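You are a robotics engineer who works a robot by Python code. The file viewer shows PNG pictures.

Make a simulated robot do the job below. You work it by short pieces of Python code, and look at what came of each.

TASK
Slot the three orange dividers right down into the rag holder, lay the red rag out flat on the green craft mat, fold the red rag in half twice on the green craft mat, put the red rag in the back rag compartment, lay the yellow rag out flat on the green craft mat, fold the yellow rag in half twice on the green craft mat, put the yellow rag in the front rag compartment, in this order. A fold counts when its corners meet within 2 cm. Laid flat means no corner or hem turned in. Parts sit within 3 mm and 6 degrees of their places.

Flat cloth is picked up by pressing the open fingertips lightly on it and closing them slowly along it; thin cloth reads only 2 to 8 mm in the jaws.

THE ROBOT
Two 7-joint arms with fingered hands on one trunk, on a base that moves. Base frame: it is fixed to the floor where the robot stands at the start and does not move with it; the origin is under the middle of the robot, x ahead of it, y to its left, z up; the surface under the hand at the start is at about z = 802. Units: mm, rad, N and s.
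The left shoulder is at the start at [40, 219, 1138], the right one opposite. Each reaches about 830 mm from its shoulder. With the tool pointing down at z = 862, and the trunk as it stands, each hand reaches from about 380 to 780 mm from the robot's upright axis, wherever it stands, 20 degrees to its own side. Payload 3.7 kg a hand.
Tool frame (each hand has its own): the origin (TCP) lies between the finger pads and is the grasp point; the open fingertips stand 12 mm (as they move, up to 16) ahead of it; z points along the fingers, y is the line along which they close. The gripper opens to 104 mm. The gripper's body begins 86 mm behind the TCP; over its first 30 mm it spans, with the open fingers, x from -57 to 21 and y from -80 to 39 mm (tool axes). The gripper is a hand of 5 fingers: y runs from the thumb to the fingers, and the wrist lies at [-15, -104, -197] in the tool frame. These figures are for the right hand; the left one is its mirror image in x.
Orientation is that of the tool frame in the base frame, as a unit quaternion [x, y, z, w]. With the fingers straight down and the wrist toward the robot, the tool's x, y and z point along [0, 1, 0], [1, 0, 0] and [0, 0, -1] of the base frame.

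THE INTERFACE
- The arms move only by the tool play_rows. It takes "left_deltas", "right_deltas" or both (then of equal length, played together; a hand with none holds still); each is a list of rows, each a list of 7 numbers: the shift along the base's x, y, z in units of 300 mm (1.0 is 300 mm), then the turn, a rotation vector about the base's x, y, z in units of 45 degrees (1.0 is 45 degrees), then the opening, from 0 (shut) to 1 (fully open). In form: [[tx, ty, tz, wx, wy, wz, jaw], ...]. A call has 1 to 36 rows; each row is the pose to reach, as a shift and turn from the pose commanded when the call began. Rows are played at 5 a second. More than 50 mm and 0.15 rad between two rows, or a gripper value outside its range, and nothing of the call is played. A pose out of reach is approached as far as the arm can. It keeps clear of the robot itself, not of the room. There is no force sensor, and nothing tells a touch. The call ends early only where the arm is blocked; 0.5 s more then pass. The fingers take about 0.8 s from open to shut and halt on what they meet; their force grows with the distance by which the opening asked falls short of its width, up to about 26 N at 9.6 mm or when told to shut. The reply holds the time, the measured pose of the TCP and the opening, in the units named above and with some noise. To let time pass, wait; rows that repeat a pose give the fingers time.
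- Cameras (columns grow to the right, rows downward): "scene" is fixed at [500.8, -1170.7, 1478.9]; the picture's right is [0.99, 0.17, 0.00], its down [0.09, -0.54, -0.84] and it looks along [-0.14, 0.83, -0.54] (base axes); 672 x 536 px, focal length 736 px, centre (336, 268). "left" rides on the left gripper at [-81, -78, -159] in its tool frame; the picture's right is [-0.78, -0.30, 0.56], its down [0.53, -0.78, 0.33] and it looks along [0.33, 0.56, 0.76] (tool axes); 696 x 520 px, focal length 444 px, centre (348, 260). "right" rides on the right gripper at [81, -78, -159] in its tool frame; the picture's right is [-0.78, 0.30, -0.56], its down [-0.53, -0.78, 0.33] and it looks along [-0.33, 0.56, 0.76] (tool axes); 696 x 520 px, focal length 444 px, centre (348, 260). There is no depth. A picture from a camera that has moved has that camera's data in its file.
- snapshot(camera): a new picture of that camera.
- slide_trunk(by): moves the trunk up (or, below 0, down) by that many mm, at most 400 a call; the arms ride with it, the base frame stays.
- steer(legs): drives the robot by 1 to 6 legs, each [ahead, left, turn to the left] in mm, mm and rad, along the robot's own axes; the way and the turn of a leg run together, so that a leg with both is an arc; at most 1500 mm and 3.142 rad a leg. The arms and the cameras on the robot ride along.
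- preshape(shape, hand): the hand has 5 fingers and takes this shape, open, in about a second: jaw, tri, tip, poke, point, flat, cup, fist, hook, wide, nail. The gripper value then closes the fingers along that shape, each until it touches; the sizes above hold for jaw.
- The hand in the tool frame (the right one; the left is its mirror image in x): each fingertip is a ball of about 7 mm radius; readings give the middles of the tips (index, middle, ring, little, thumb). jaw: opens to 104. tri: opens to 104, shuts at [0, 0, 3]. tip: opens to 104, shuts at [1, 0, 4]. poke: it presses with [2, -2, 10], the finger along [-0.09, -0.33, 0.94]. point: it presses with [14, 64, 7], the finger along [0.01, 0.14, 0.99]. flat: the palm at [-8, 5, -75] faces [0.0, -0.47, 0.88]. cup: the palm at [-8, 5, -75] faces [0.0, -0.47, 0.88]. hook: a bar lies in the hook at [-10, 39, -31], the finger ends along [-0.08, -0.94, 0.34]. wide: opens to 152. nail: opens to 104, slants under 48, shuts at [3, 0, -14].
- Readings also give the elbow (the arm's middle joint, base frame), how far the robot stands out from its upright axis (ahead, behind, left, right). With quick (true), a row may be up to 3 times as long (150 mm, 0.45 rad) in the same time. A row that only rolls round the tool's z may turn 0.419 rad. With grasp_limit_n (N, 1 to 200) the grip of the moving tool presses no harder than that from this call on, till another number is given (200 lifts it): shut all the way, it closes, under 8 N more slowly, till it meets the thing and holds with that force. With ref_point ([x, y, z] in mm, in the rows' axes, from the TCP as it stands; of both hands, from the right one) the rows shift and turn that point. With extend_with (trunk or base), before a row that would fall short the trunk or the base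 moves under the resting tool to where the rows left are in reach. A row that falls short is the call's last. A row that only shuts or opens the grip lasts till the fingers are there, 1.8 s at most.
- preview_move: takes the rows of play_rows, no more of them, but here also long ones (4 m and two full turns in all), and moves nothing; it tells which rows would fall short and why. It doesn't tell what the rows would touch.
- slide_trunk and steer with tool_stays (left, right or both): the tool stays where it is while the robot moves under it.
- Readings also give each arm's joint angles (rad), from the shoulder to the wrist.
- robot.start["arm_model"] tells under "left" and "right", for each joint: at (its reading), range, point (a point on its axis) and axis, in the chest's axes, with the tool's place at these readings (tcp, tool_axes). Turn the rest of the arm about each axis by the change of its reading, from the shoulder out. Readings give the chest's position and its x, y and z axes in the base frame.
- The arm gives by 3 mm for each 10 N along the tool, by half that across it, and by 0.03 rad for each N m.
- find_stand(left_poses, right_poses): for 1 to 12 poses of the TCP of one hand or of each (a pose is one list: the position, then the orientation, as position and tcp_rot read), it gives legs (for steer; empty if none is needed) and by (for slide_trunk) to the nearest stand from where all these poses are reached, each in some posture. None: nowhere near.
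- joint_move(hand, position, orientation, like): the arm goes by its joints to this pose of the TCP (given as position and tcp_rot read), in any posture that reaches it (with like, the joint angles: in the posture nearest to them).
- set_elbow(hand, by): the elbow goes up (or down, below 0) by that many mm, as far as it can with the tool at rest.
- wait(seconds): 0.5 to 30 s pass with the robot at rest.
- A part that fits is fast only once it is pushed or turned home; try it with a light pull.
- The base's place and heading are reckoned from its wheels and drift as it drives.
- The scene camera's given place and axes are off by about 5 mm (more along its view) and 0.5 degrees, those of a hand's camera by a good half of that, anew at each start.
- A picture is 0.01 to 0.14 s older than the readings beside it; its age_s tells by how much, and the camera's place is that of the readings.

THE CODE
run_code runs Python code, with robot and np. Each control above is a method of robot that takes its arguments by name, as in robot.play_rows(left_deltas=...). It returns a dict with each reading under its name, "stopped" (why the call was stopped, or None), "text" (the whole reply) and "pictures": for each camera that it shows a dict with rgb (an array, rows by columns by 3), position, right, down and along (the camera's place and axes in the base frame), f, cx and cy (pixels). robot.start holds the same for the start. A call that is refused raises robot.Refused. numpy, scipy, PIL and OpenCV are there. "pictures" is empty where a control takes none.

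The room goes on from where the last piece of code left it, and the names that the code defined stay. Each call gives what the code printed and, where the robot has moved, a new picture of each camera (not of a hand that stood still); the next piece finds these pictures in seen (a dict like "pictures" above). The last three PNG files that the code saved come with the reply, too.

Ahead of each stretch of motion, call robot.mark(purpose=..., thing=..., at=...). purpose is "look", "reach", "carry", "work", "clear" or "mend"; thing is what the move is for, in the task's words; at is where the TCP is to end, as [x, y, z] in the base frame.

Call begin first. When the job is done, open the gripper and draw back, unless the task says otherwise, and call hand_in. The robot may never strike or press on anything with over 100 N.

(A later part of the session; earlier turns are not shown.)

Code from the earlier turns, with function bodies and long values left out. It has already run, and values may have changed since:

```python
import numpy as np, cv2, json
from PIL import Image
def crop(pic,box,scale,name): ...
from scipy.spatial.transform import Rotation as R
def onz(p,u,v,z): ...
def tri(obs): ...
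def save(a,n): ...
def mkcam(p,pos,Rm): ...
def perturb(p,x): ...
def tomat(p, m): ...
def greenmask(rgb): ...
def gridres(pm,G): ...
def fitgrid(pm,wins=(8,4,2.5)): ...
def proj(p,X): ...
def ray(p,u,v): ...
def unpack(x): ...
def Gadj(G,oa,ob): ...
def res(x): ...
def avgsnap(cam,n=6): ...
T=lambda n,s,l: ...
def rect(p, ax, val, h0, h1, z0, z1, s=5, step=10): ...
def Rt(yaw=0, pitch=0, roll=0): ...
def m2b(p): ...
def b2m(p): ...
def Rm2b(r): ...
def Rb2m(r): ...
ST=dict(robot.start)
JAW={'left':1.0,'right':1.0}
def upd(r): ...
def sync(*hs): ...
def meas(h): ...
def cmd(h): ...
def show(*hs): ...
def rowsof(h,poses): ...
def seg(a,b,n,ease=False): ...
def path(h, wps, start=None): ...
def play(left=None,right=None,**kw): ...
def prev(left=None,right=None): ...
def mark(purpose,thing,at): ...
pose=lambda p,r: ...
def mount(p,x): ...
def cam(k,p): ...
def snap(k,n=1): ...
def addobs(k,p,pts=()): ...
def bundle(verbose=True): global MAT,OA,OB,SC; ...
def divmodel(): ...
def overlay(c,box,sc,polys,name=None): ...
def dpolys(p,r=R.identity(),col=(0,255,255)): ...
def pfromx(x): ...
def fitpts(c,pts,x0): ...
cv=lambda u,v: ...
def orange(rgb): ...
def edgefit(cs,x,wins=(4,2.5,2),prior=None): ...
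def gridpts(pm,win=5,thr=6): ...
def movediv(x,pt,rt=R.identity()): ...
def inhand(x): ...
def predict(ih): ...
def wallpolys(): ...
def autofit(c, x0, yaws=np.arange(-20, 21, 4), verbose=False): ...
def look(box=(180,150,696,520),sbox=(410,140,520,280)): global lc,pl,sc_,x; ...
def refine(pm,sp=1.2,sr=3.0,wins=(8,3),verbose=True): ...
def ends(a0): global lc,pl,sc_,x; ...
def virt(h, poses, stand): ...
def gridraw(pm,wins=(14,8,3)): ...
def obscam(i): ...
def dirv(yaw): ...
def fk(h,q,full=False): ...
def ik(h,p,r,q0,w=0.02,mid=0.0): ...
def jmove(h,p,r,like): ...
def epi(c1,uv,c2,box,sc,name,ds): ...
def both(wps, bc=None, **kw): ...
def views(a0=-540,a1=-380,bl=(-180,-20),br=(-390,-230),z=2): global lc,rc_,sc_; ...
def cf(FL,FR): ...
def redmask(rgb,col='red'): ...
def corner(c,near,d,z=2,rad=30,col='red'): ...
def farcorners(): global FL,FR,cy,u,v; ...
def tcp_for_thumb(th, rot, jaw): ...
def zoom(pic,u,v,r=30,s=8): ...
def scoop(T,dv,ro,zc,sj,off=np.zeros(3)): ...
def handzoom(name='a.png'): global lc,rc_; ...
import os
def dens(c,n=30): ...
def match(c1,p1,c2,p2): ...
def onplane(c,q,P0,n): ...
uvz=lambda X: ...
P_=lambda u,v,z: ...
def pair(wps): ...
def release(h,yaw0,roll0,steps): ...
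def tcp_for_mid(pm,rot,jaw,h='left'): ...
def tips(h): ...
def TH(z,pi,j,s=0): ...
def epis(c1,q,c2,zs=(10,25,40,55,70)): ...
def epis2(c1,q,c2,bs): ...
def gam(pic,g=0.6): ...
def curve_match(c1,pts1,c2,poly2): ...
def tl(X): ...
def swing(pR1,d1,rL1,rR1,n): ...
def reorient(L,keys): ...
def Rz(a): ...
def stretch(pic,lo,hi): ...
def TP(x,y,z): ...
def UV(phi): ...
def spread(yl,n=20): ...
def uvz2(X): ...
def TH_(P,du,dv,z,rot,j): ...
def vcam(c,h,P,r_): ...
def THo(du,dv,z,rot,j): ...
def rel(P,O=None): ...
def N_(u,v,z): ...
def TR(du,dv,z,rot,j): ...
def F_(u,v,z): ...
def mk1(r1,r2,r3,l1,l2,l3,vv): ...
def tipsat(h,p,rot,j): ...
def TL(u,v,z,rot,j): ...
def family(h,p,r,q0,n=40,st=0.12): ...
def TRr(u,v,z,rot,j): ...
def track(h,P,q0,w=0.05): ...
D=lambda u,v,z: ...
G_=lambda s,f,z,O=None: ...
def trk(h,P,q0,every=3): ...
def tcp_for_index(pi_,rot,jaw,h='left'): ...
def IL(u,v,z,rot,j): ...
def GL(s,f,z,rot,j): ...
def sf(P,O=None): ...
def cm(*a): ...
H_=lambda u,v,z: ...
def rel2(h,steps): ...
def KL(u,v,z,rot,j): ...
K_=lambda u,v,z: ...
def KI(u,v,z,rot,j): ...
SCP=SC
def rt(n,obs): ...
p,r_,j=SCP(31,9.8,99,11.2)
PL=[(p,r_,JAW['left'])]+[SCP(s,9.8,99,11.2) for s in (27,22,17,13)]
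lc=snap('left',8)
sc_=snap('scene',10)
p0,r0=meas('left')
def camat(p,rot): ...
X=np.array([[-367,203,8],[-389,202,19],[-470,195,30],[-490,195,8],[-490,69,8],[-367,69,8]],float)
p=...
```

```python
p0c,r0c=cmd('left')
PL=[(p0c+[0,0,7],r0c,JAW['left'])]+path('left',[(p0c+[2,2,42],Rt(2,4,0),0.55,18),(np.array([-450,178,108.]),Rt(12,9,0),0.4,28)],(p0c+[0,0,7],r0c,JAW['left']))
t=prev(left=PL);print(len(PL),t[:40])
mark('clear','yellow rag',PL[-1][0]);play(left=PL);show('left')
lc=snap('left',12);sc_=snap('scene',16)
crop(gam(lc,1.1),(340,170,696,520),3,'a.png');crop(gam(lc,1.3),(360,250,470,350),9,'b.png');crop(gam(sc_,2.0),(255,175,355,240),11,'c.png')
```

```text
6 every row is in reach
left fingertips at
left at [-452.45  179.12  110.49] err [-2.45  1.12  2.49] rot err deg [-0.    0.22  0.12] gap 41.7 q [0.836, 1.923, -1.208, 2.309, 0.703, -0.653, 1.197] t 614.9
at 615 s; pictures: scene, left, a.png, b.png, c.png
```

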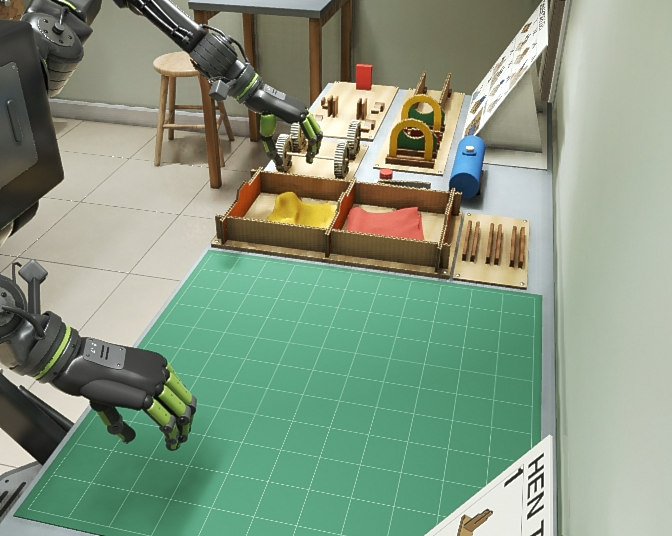

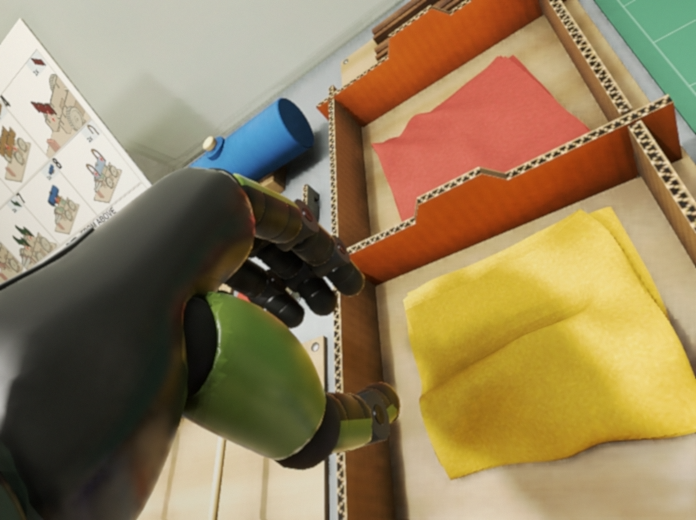

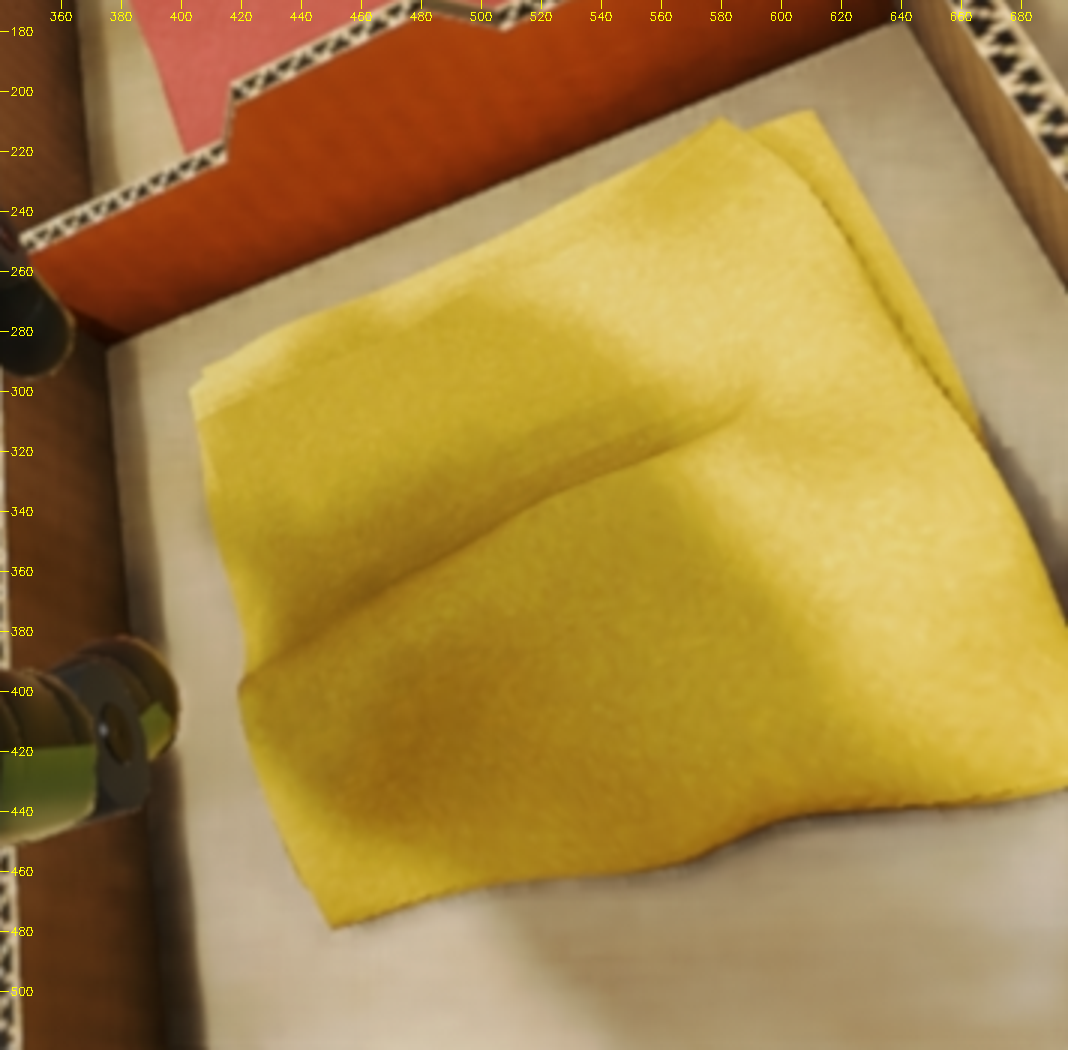

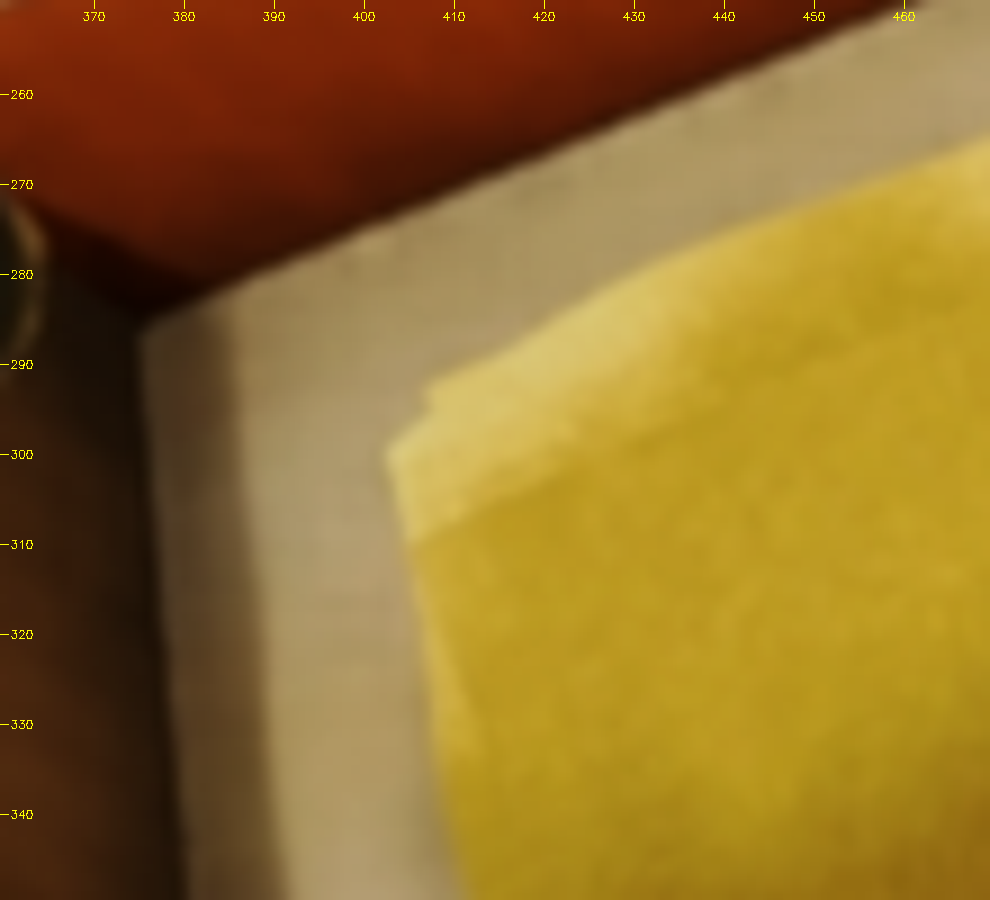

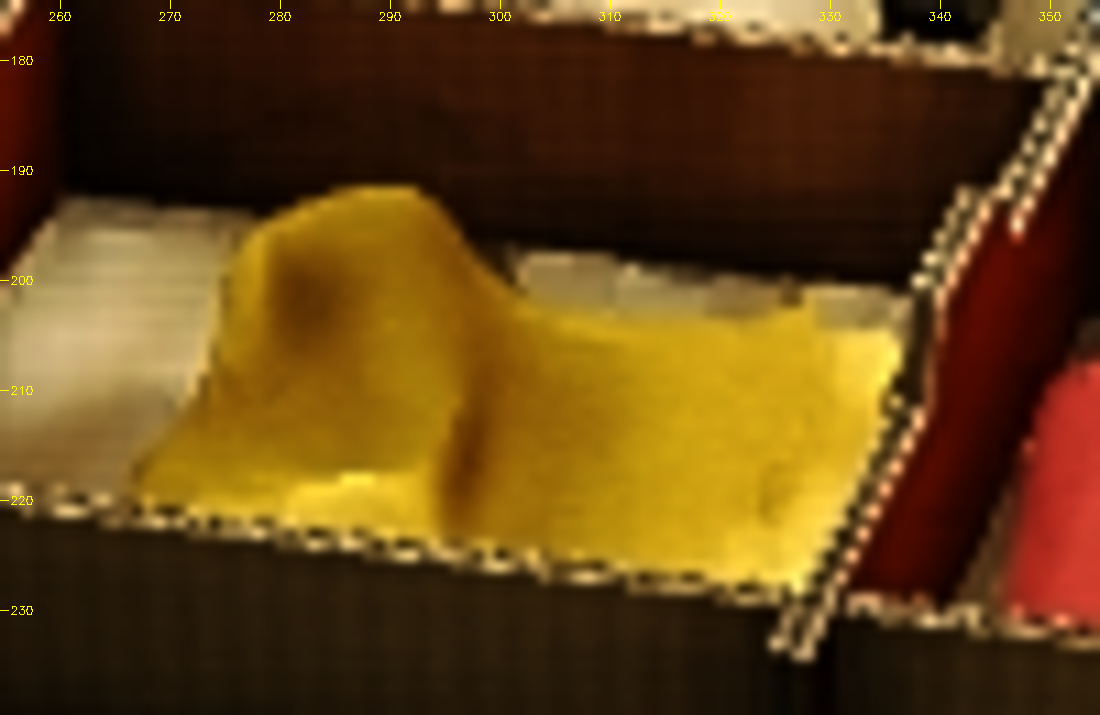

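```python
c4,e=tri([(lc,405,310),(sc_,328.6,201.5)]);print('c4',c4,e)
c3,e=tri([(lc,402.7,300),(sc_,336.3,204.5)]);print('c3',c3,e)
for z in (7,9,11): c1=onz(lc,407,292.3,z);print('c1',c1,np.linalg.norm(c1-c4).round(1),proj(sc_,c1))
print('floor corner',[onz(lc,375.5,287,z).round(1) for z in (5,7,9)])
print('far fold',tri([(lc,450,479),(sc_,275.5,198)]),'hump',tri([(lc,419,398),(sc_,292,191.7)]))
H,e=cm(lc,[(405,310),(410,327),(413,340),(420,360),(422,385),(419,400),(424,420),(435,450),(450,478)],sc_,[(328.6,201.5),(322,203.5),(312,203.5),(303,202.3),(299,199),(296,194.5),(292,191.7),(286,191.8),(280,194),(276,197),(274.5,202)]);print(H.round(),e)
print('near',onz(lc,611,207,8),onz(lc,580,209,19))
```

```text
c4 [-389.8  203.    18.9] [0.4, 0.4]
c3 [-376.3  208.2   11.1] [0.9, 0.9]
c1 [-369.77  205.46    7.  ] 23.4 [338.93 207.82]
c1 [-371.1   204.46    9.  ] 21.2 [338.14 207.05]
c1 [-372.43  203.46   11.  ] 19.1 [337.35 206.29]
floor corner [array([-353.4,  232.3,    5. ]), array([-354.9,  231.1,    7. ]), array([-356.3,  229.9,    9. ])]
far fold (array([-492.7,  190.5,   19. ]), [1.6, 1.6]) hump (array([-457.1,  190.6,   38.2]), [0.8, 0.8])
[[-390.  203.   19.]
 [-401.  203.   14.]
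 [-409.  203.   12.]
 [-424.  200.   12.]
 [-440.  201.   12.]
 [-456.  193.   34.]
 [-467.  191.   36.]
 [-481.  190.   30.]
 [-493.  192.   14.]] ['0.0', '0.0', '0.0', '0.0', '0.0', '0.0', '0.0', '0.2', '0.0']
near [-367.14   69.6     8.  ] [-368.04   84.2    19.  ]
at 615 s; pictures: none, as the robot has not moved
```

```python
yw=-3;hd=dirv(yw);E=np.array([-483,169,5.]);offL=np.array([1.5,-1.0,-0.4])
A_=SCP(0,42,60,44);jj=A_[2]
PL=seg((*cmd('left'),JAW['left']),A_,3)+[(p,r_,jj) for p,r_,j in (SCP(0,27,60,28.5),SCP(0,17,60,18.3),SCP(0,11.5,60,12.7),SCP(0,9,60,10.3))]
t=prev(left=PL);print(len(PL),t[:60],tipsat('left',*PL[-1]).round())
if t.startswith('every'):
    mark('mend','yellow rag',SCP(0,9,77,10.3)[0]);play(left=PL);show('left');print(tips('left'),ST['left_fingertips'],tipsat('left',np.zeros(3),R.identity(),JAW['left'])[[0,4]])
    lc=snap('left',8);sc_=snap('scene',10)
    crop(gam(lc,0.9),(180,100,620,520),2.4,'b.png');crop(gam(sc_,1.8),(240,165,355,240),10,'c.png')
```

```text
7 every row is in reach
left fingertips at the last pose, as n [[-422.  159.   15.]
 [-421.  176.   15.]
 [-419.  192.   19.]
 [-419.  207.   34.]
 [-482.  168.   14.]]
left at [-454.08  165.86   19.39] err [-2.92 -0.55  2.02] rot err deg [-0.18  0.27  0.01] gap 44.7 q [0.651, 1.758, -1.243, 2.114, 0.763, -0.428, 0.895] t 616.7
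[[-425.2  157.6   16.2]
 [-424.7  174.9   15.9]
 [-423.2  192.5   20. ]
 [-420.4  207.8   32.6]
 [-483.6  167.4   15.2]] [[-6.7, 29.1, 4.3], [10.6, 28.7, 4.5], [28.2, 29.5, 0.4], [43.6, 31.9, -12.2], [0.0, -29.7, 3.1]] [[ -6.    29.52   3.57]
 [  0.   -30.52   2.57]]
at 617 s; pictures: scene, left, b.png, c.png
```

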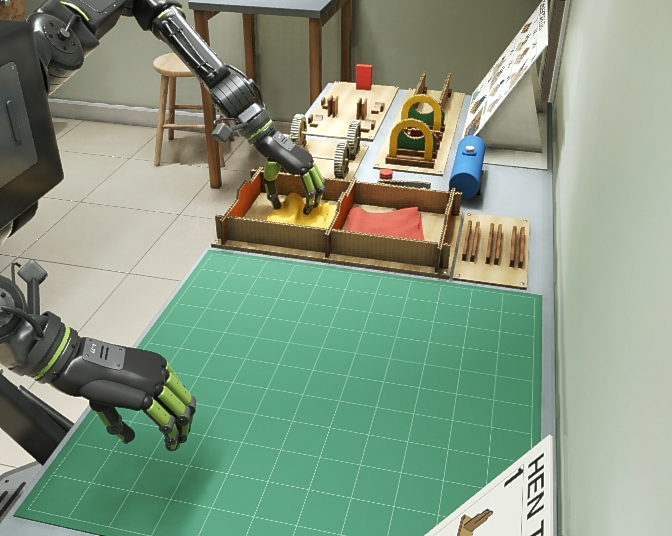

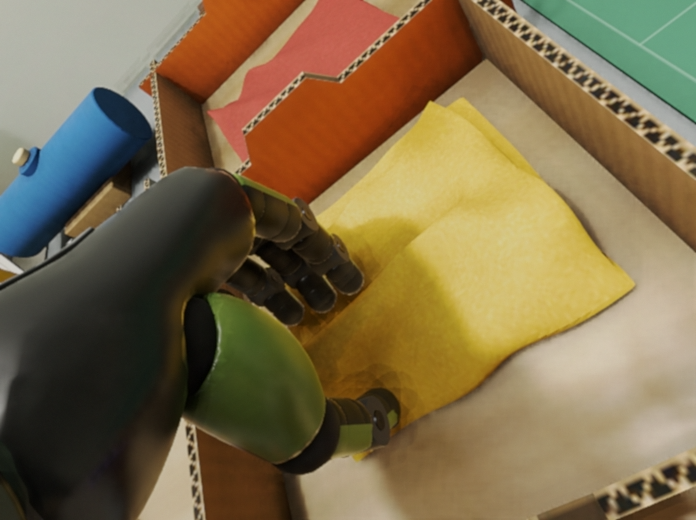

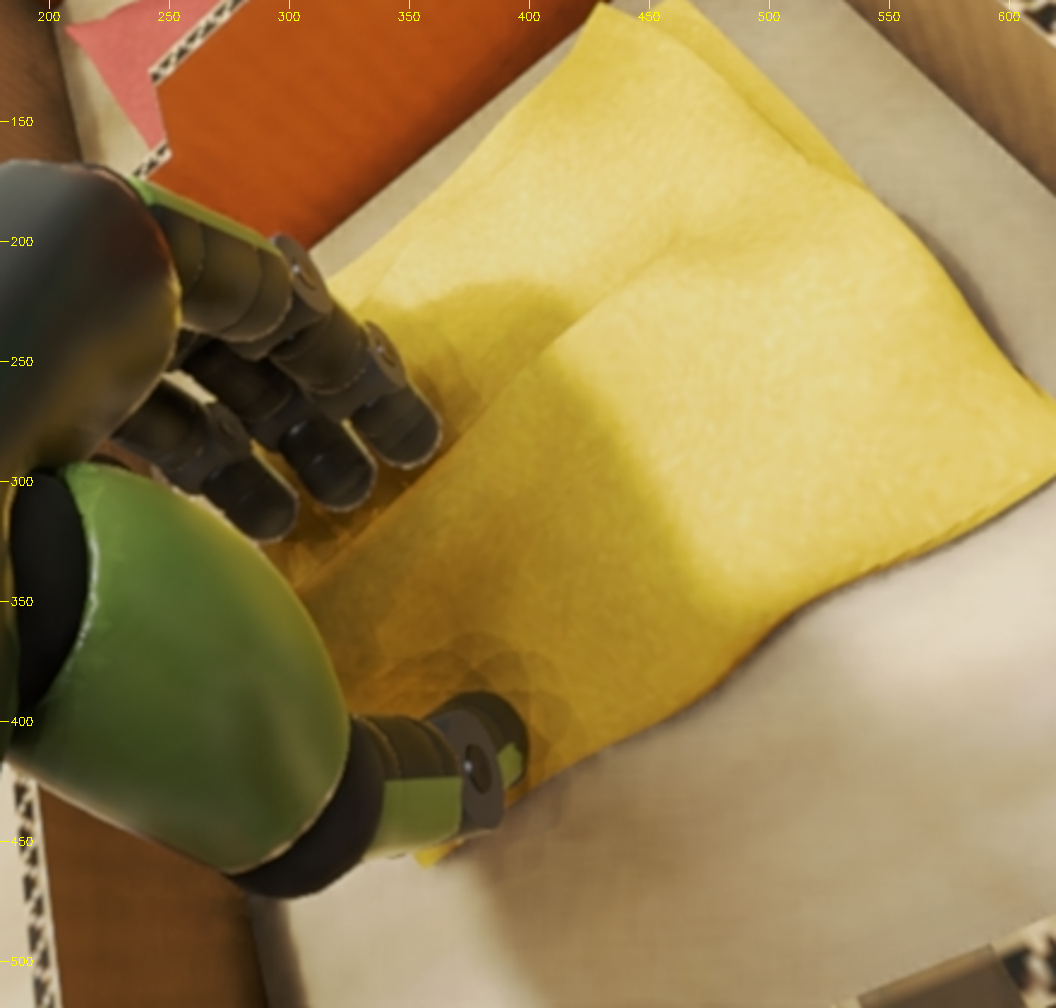

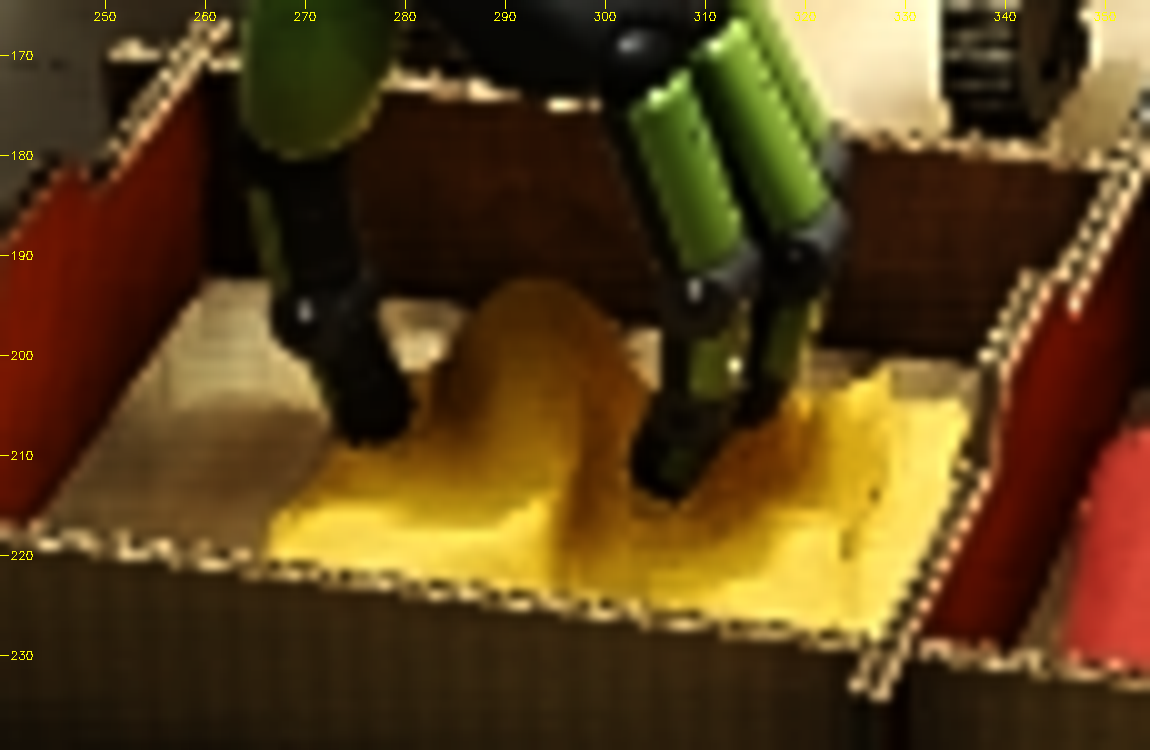

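```python
p,r_,j=SCP(0,8.3,60,9.2)
PL=[(p,r_,JAW['left'])]+[SCP(0,8.3,si,9.2) for si in (64,68,72,76)]
mark('mend','yellow rag',PL[-1][0]);play(left=PL);show('left');print(tips('left'),ST['left_fingertips'],tipsat('left',np.zeros(3),R.identity(),JAW['left'])[[0,4]])
lc=snap('left',8);sc_=snap('scene',14)
crop(gam(lc,0.9),(180,80,620,500),2.4,'b.png');crop(gam(sc_,1.8),(240,165,355,240),10,'c.png')
```

```text
left at [-444.24  165.69   19.69] err [-1.11 -0.3   3.23] rot err deg [0.1  0.12 0.01] gap 61.4 q [0.646, 1.723, -1.204, 2.087, 0.826, -0.466, 0.833] t 618.0
[[-407.7  158.1   16.5]
 [-406.8  173.9   16.2]
 [-404.8  192.    22. ]
 [-402.9  207.4   33.3]
 [-484.5  168.3   15.6]] [[-5.7, 36.8, 4.1], [10.1, 36.9, 4.4], [28.3, 38.1, -1.3], [43.8, 39.4, -12.5], [0.5, -40.4, 3.1]] [[ -6.    37.5    3.41]
 [  0.   -38.5    2.41]]
at 618 s; pictures: scene, left, b.png, c.png
```

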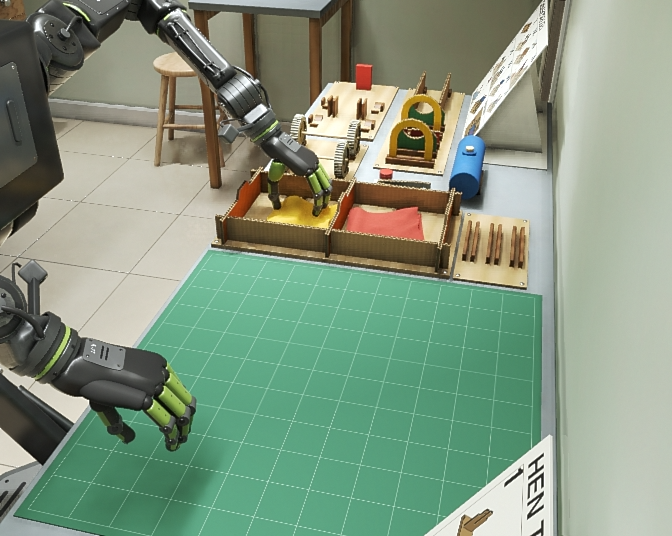

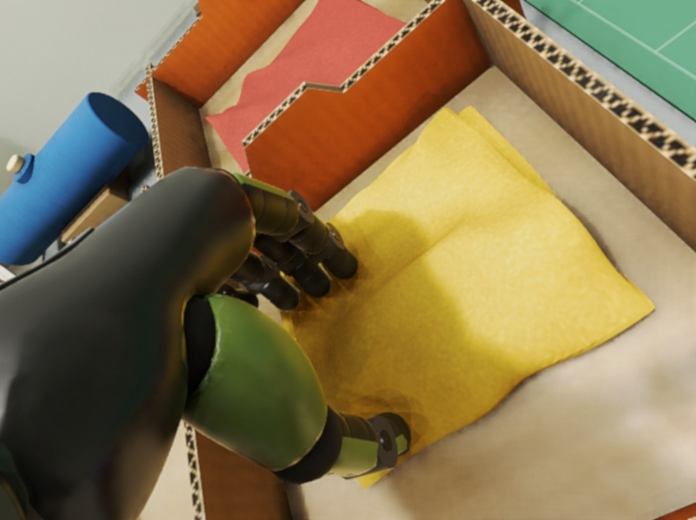

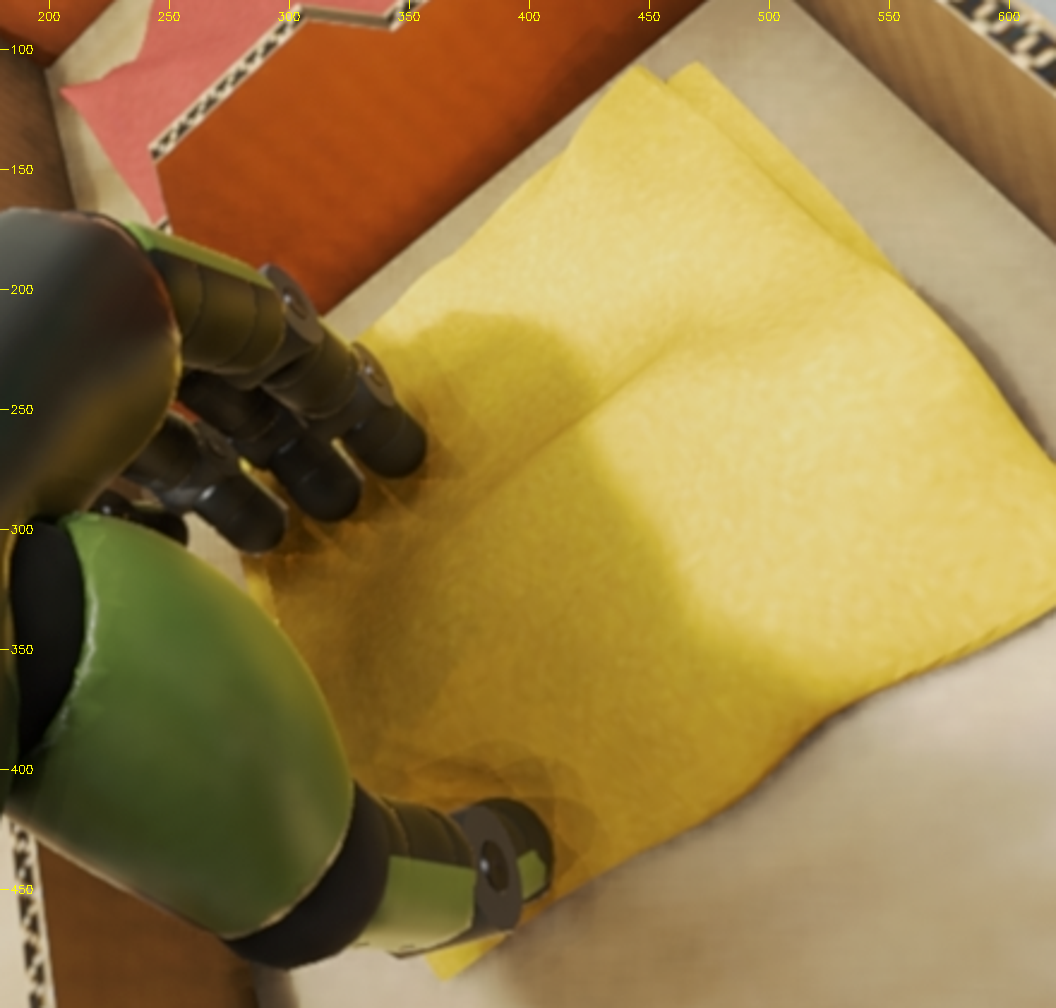

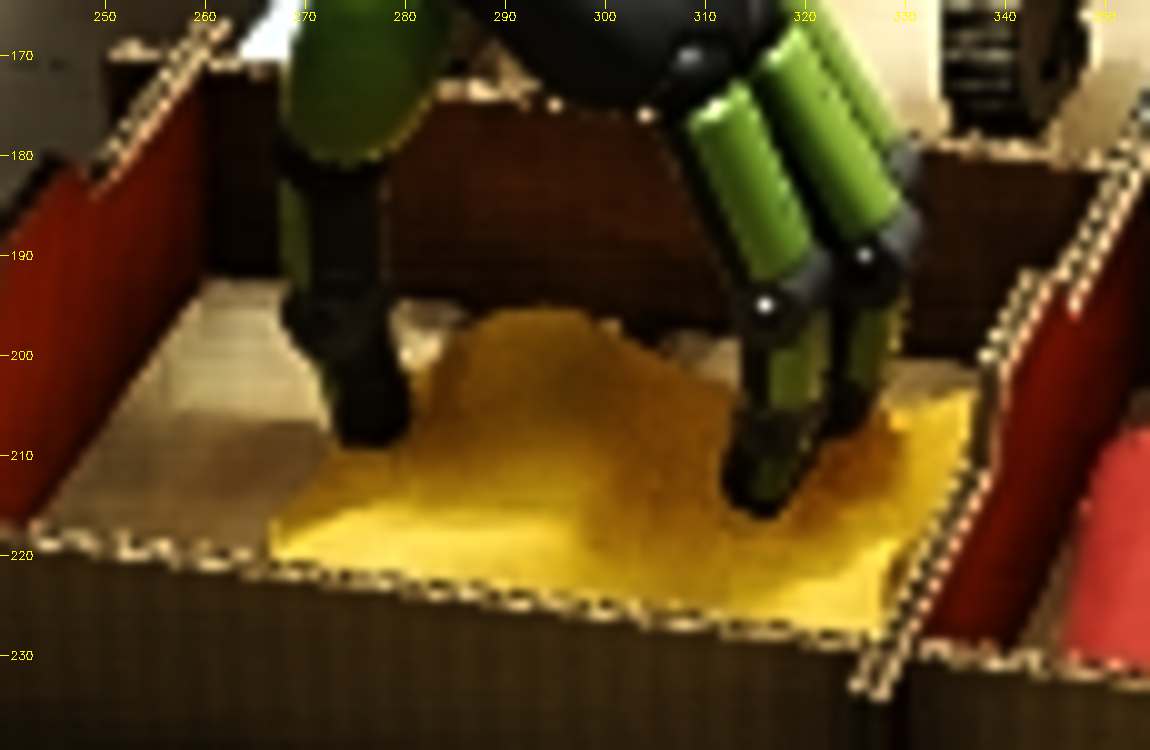

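```python
p0c,r0c=cmd('left')
s1=(p0c+[0,0,9],r0c,JAW['left'])
PL=[s1]+path('left',[(p0c+[0,0,50],Rt(0,4,0),JAW['left'],21),(np.array([-440,180,112.]),Rt(12,9,0),0.7,26)],s1)
t=prev(left=PL);print(len(PL),t[:40])
mark('clear','yellow rag',PL[-1][0]);play(left=PL);show('left')
lc=snap('left',14);sc_=snap('scene',16)
crop(gam(lc,1.1),(340,170,696,520),3,'a.png');crop(gam(lc,1.5),(360,250,470,350),9,'b.png');crop(gam(sc_,2.0),(255,175,355,240),11,'c.png')
```

```text
5 every row is in reach
left fingertips at
left at [-438.81  180.33  111.79] err [ 1.19  0.33 -0.21] rot err deg [-0.26 -0.14 -0.07] gap 72.9 q [0.848, 1.88, -1.192, 2.274, 0.731, -0.672, 1.168] t 620.1
at 620 s; pictures: scene, left, a.png, b.png, c.png
```

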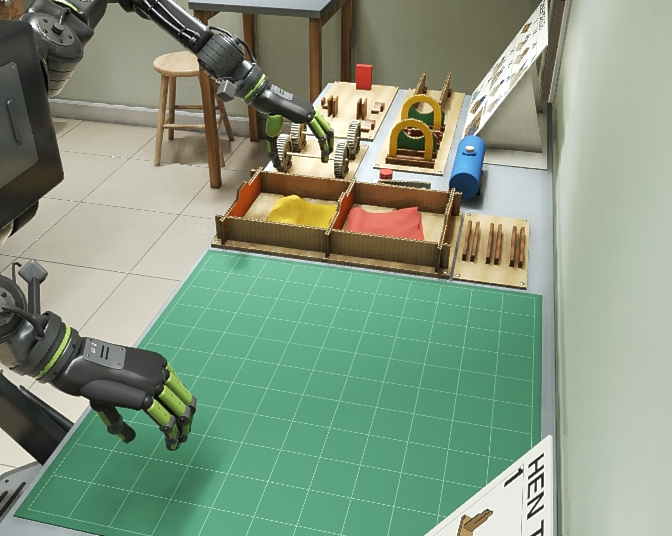

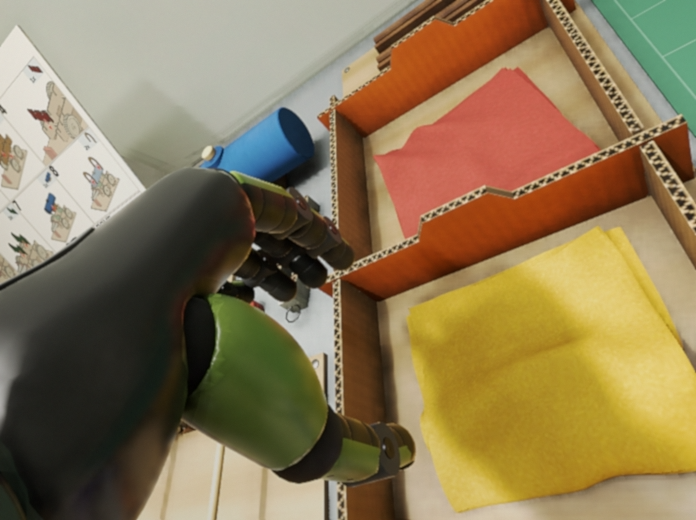

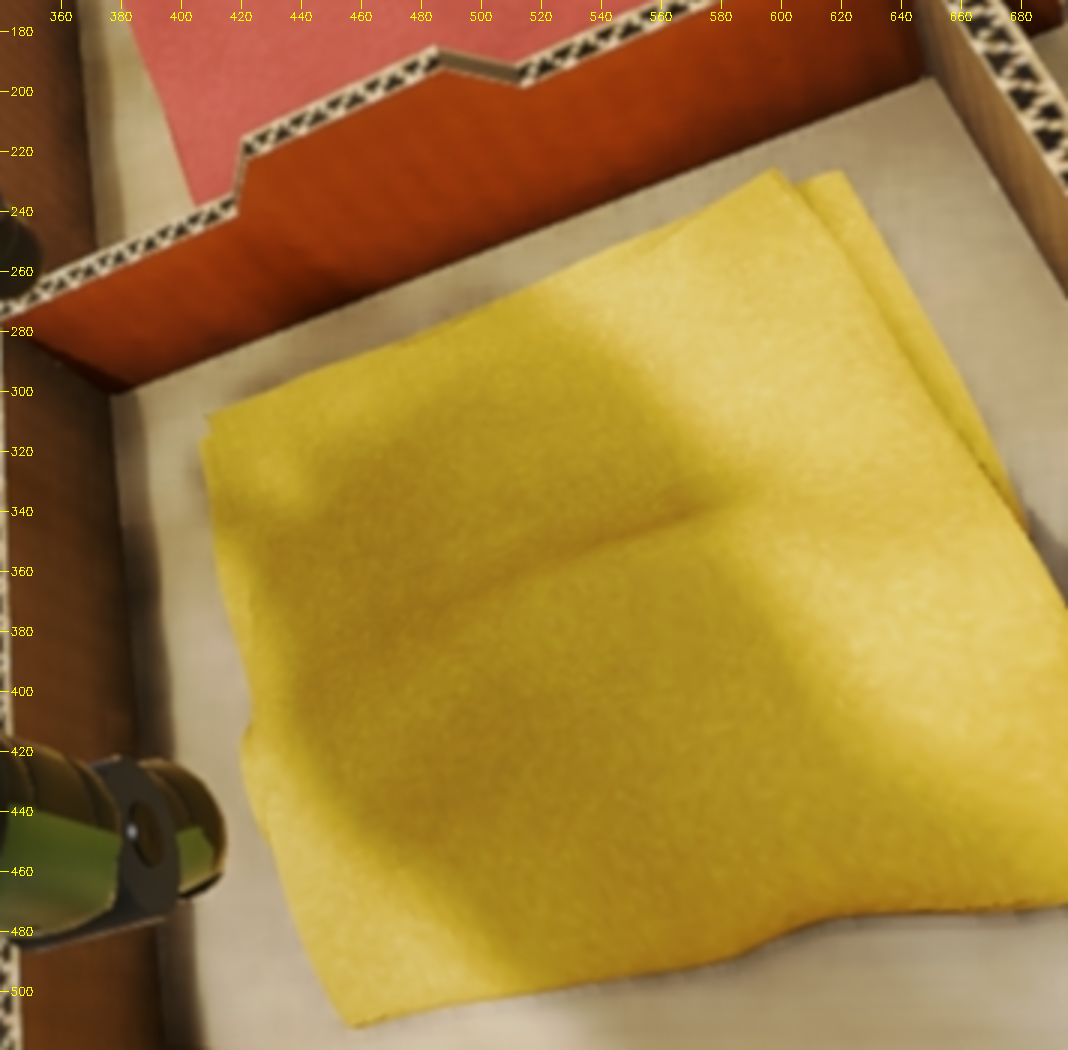

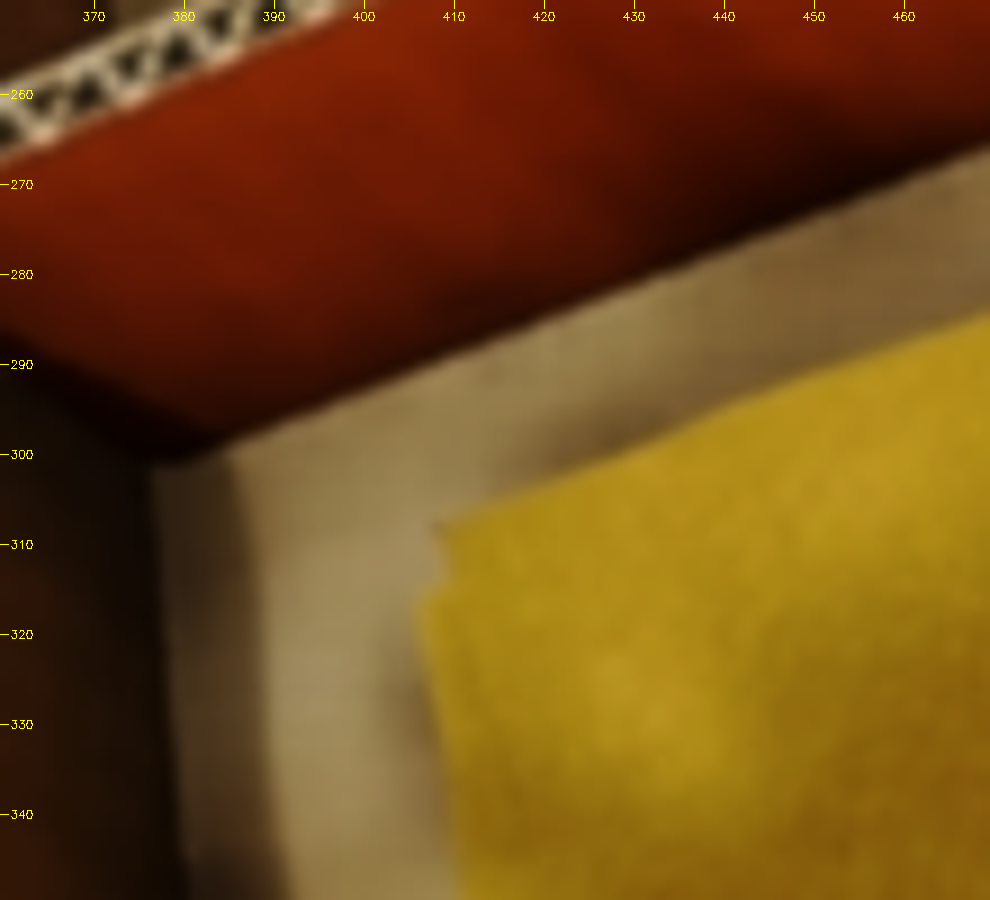

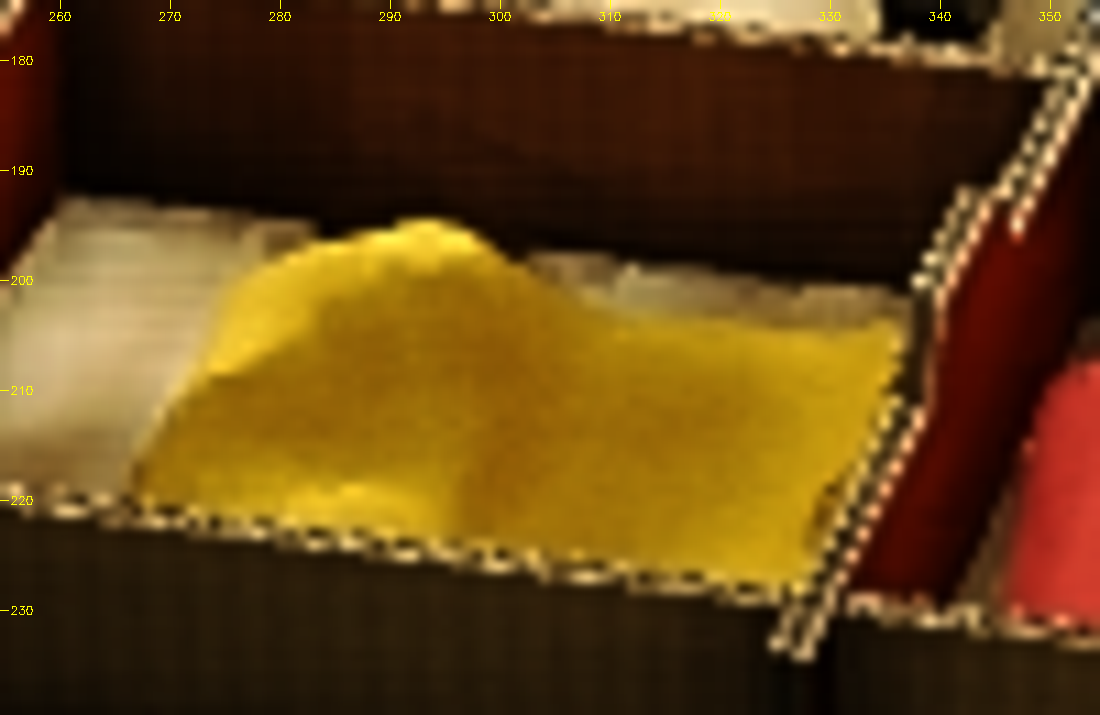

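```python
c4,e=tri([(lc,408.5,308),(sc_,336,203.5)]);print('c4',c4,e)
c3=onz(lc,406,316.5,11);print('c3',c3,np.linalg.norm(c3-c4).round(1))
for z in (7,9): c1=np.array([-370.5,205,z]);print('c1 (as measured before)',np.linalg.norm(c1-c4).round(1),proj(lc,c1))
print('near',onz(lc,620,227,7),onz(lc,598,226,16))
print('hump',tri([(lc,420,418),(sc_,294,194.5)]))
crop(gam(lc,1.0),(310,0,696,290),3,'a.png');crop(gam(sc_,1.0),(205,160,475,285),4.5,'b.png')
A=np.hstack([zoom(gam(lc,1.2),385,160,25,12),zoom(gam(sc_,1.2),415,215,15,20)]);os.remove('t.png');save(A,'c.png')
print([k for k in robot.start['pictures']])
```

```text
c4 [-374.5  201.6   17.8] [0.2, 0.2]
c3 [-375.77  207.87   11.  ] 9.3
c1 (as measured before) 12.0 [411.63 310.65]
c1 (as measured before) 10.2 [410.19 309.56]
near [-365.9    69.94    7.  ] [-365.93   79.69   16.  ]
hump (array([-453.1,  194.9,   31.7]), [2.5, 2.5])
['scene', 'right', 'left']
at 620 s; pictures: a.png, b.png, c.png
```

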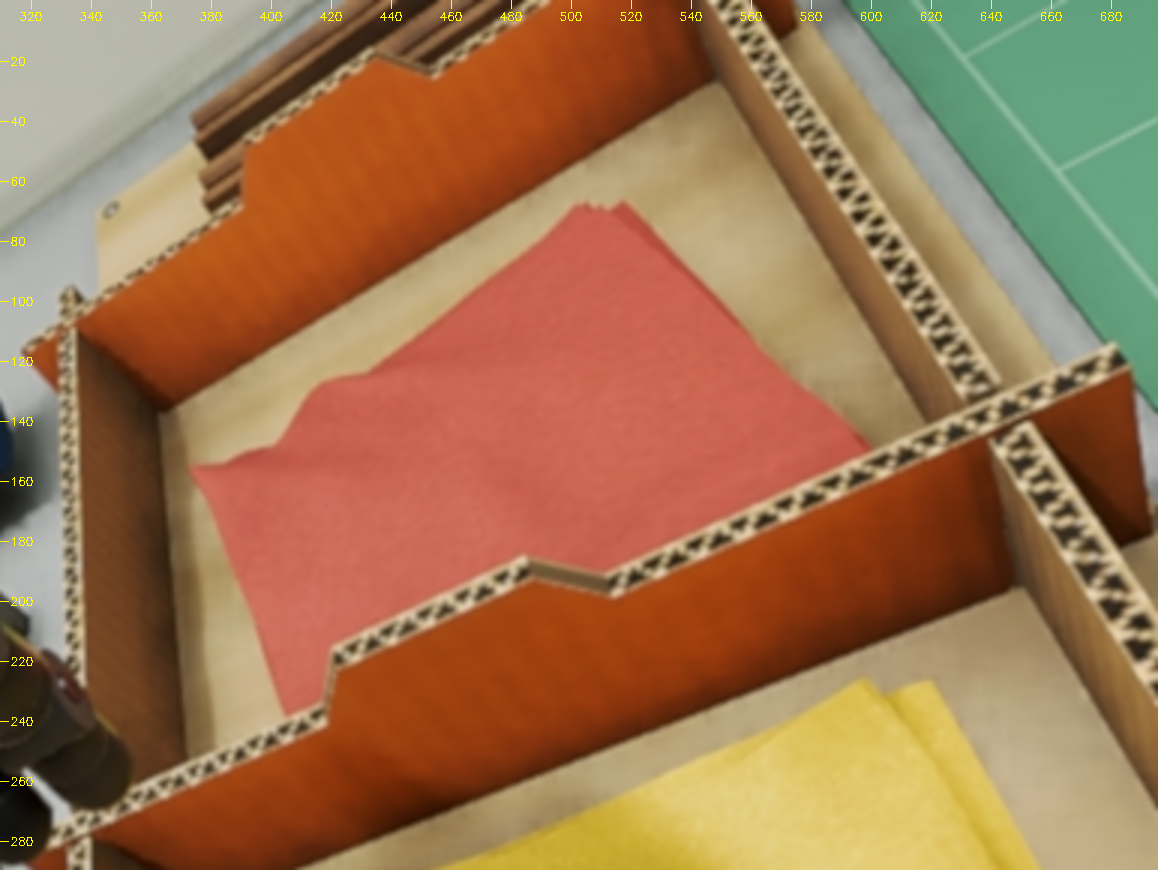

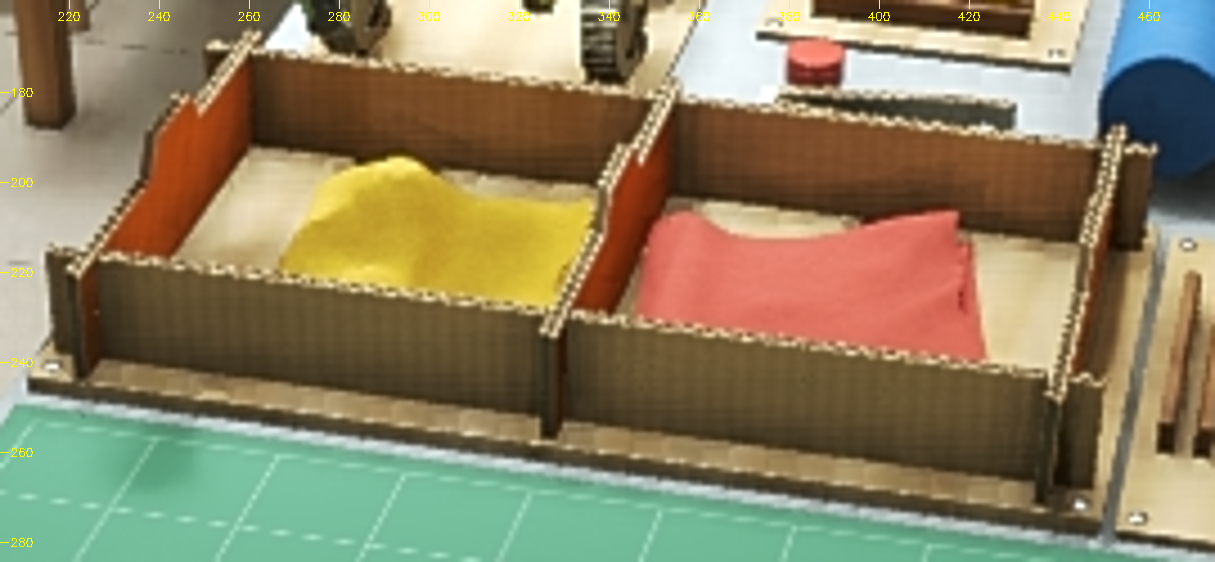

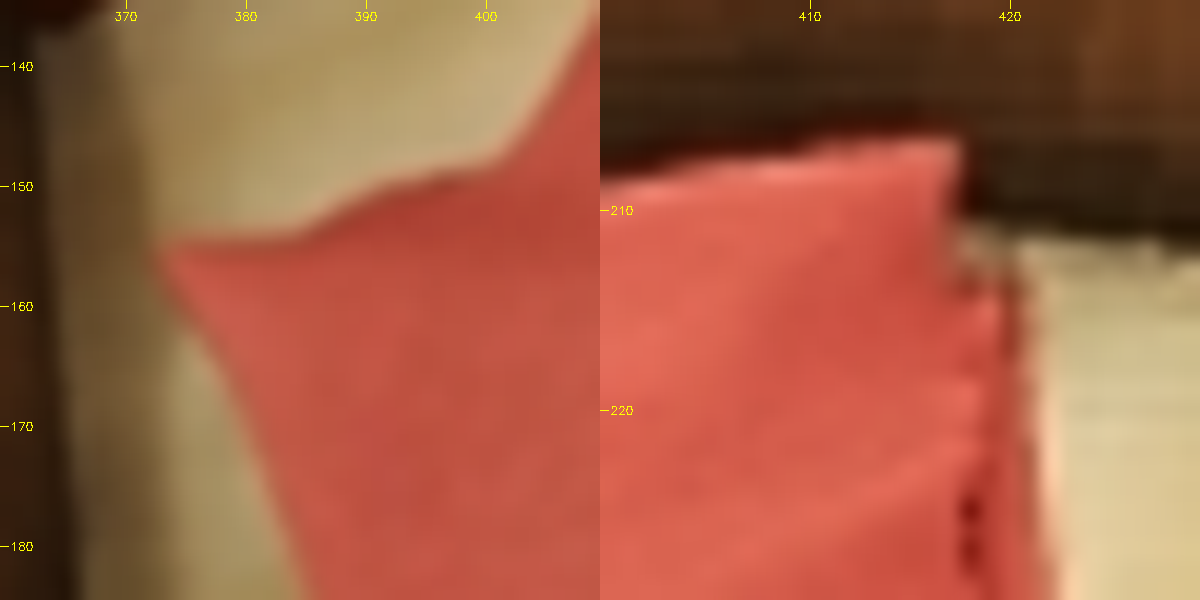

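```python
rt_,e=tri([(lc,372.5,155),(sc_,417.5,206.5)]);rb=onz(sc_,420.5,213.7,7);print('red far top',rt_,e,'bottom',rb,np.linalg.norm(rt_-rb).round(1),proj(lc,rb))
print('red near',onz(lc,503,67,13),onz(lc,510,67.5,9),onz(lc,518,66.5,7))
A=zoom(gam(lc,1.1),510,75,22,14);os.remove('t.png');save(A,'b.png')
s0=robot.start['pictures']['scene']['rgb']
a0=np.array(Image.fromarray(s0).crop((200,20,560,300)).resize((1080,840),Image.BICUBIC));a1=np.array(Image.fromarray(sc_['rgb']).crop((200,20,560,300)).resize((1080,840),Image.BICUBIC))
save(np.hstack([a0,a1]),'a.png')
```

```text
red far top [-221.1  212.6   26.1] [0.2, 0.2] bottom [-215.41  220.75    7.  ] 21.5 [376.51 167.93]
red near [-189.51   91.96   13.  ] [-189.42   87.57    9.  ] [-190.96   82.07    7.  ]
at 620 s; pictures: b.png
```

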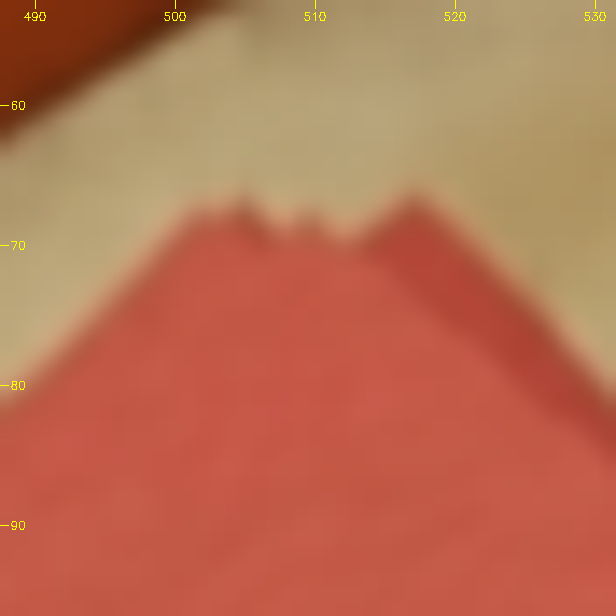

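```python
PL=seg((*cmd('left'),JAW['left']),(np.array([-462,160,205.]),Rt(8,6,0),1.0),5,True)
PR=seg((*cmd('right'),JAW['right']),(cmd('right')[0]+[-10,0,70],cmd('right')[1],1.0),5,True)
t=prev(left=PL,right=PR);print(t[:200])
if t.startswith('every'):
    mark('clear','yellow rag',PL[-1][0]);play(left=PL,right=PR);show()
    lc=snap('left',8);sc_=snap('scene',12)
    a0=np.array(Image.fromarray(s0).crop((200,20,560,300)).resize((720,560),Image.BICUBIC));a1=np.array(Image.fromarray(sc_['rgb']).crop((200,20,560,300)).resize((720,560),Image.BICUBIC))
    save(np.hstack([a0,a1]),'a.png');crop(gam(lc,1.0),(330,80,660,500),2.6,'b.png')
```

```text
every row is in reach
left fingertips at the last pose, as now bent (base frame): [[260.0, 15.0, 1009.0], [259.0, 32.0, 1009.0], [259.0, 49.0, 1013.0], [257.0, 64.0, 1026.0], [172.0, 15.0, 1001.0]]
ri
left at [-464.26  161.1   203.19] err [-2.26  1.1  -1.81] rot err deg [ 0.18  0.26 -0.03] gap 98.9 q [0.84, 2.044, -0.853, 2.337, 1.311, -0.787, 0.787] t 622.2
right at [-431.5  -485.34  154.59] err [-1.5  -0.34 -0.41] rot err deg [-0.45  0.43 -0.01] gap 94.8 q [1.588, 1.41, -1.602, 2.454, 1.021, -0.972, 0.82] t 622.2
at 623 s; pictures: scene, right, left, a.png, b.png
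```

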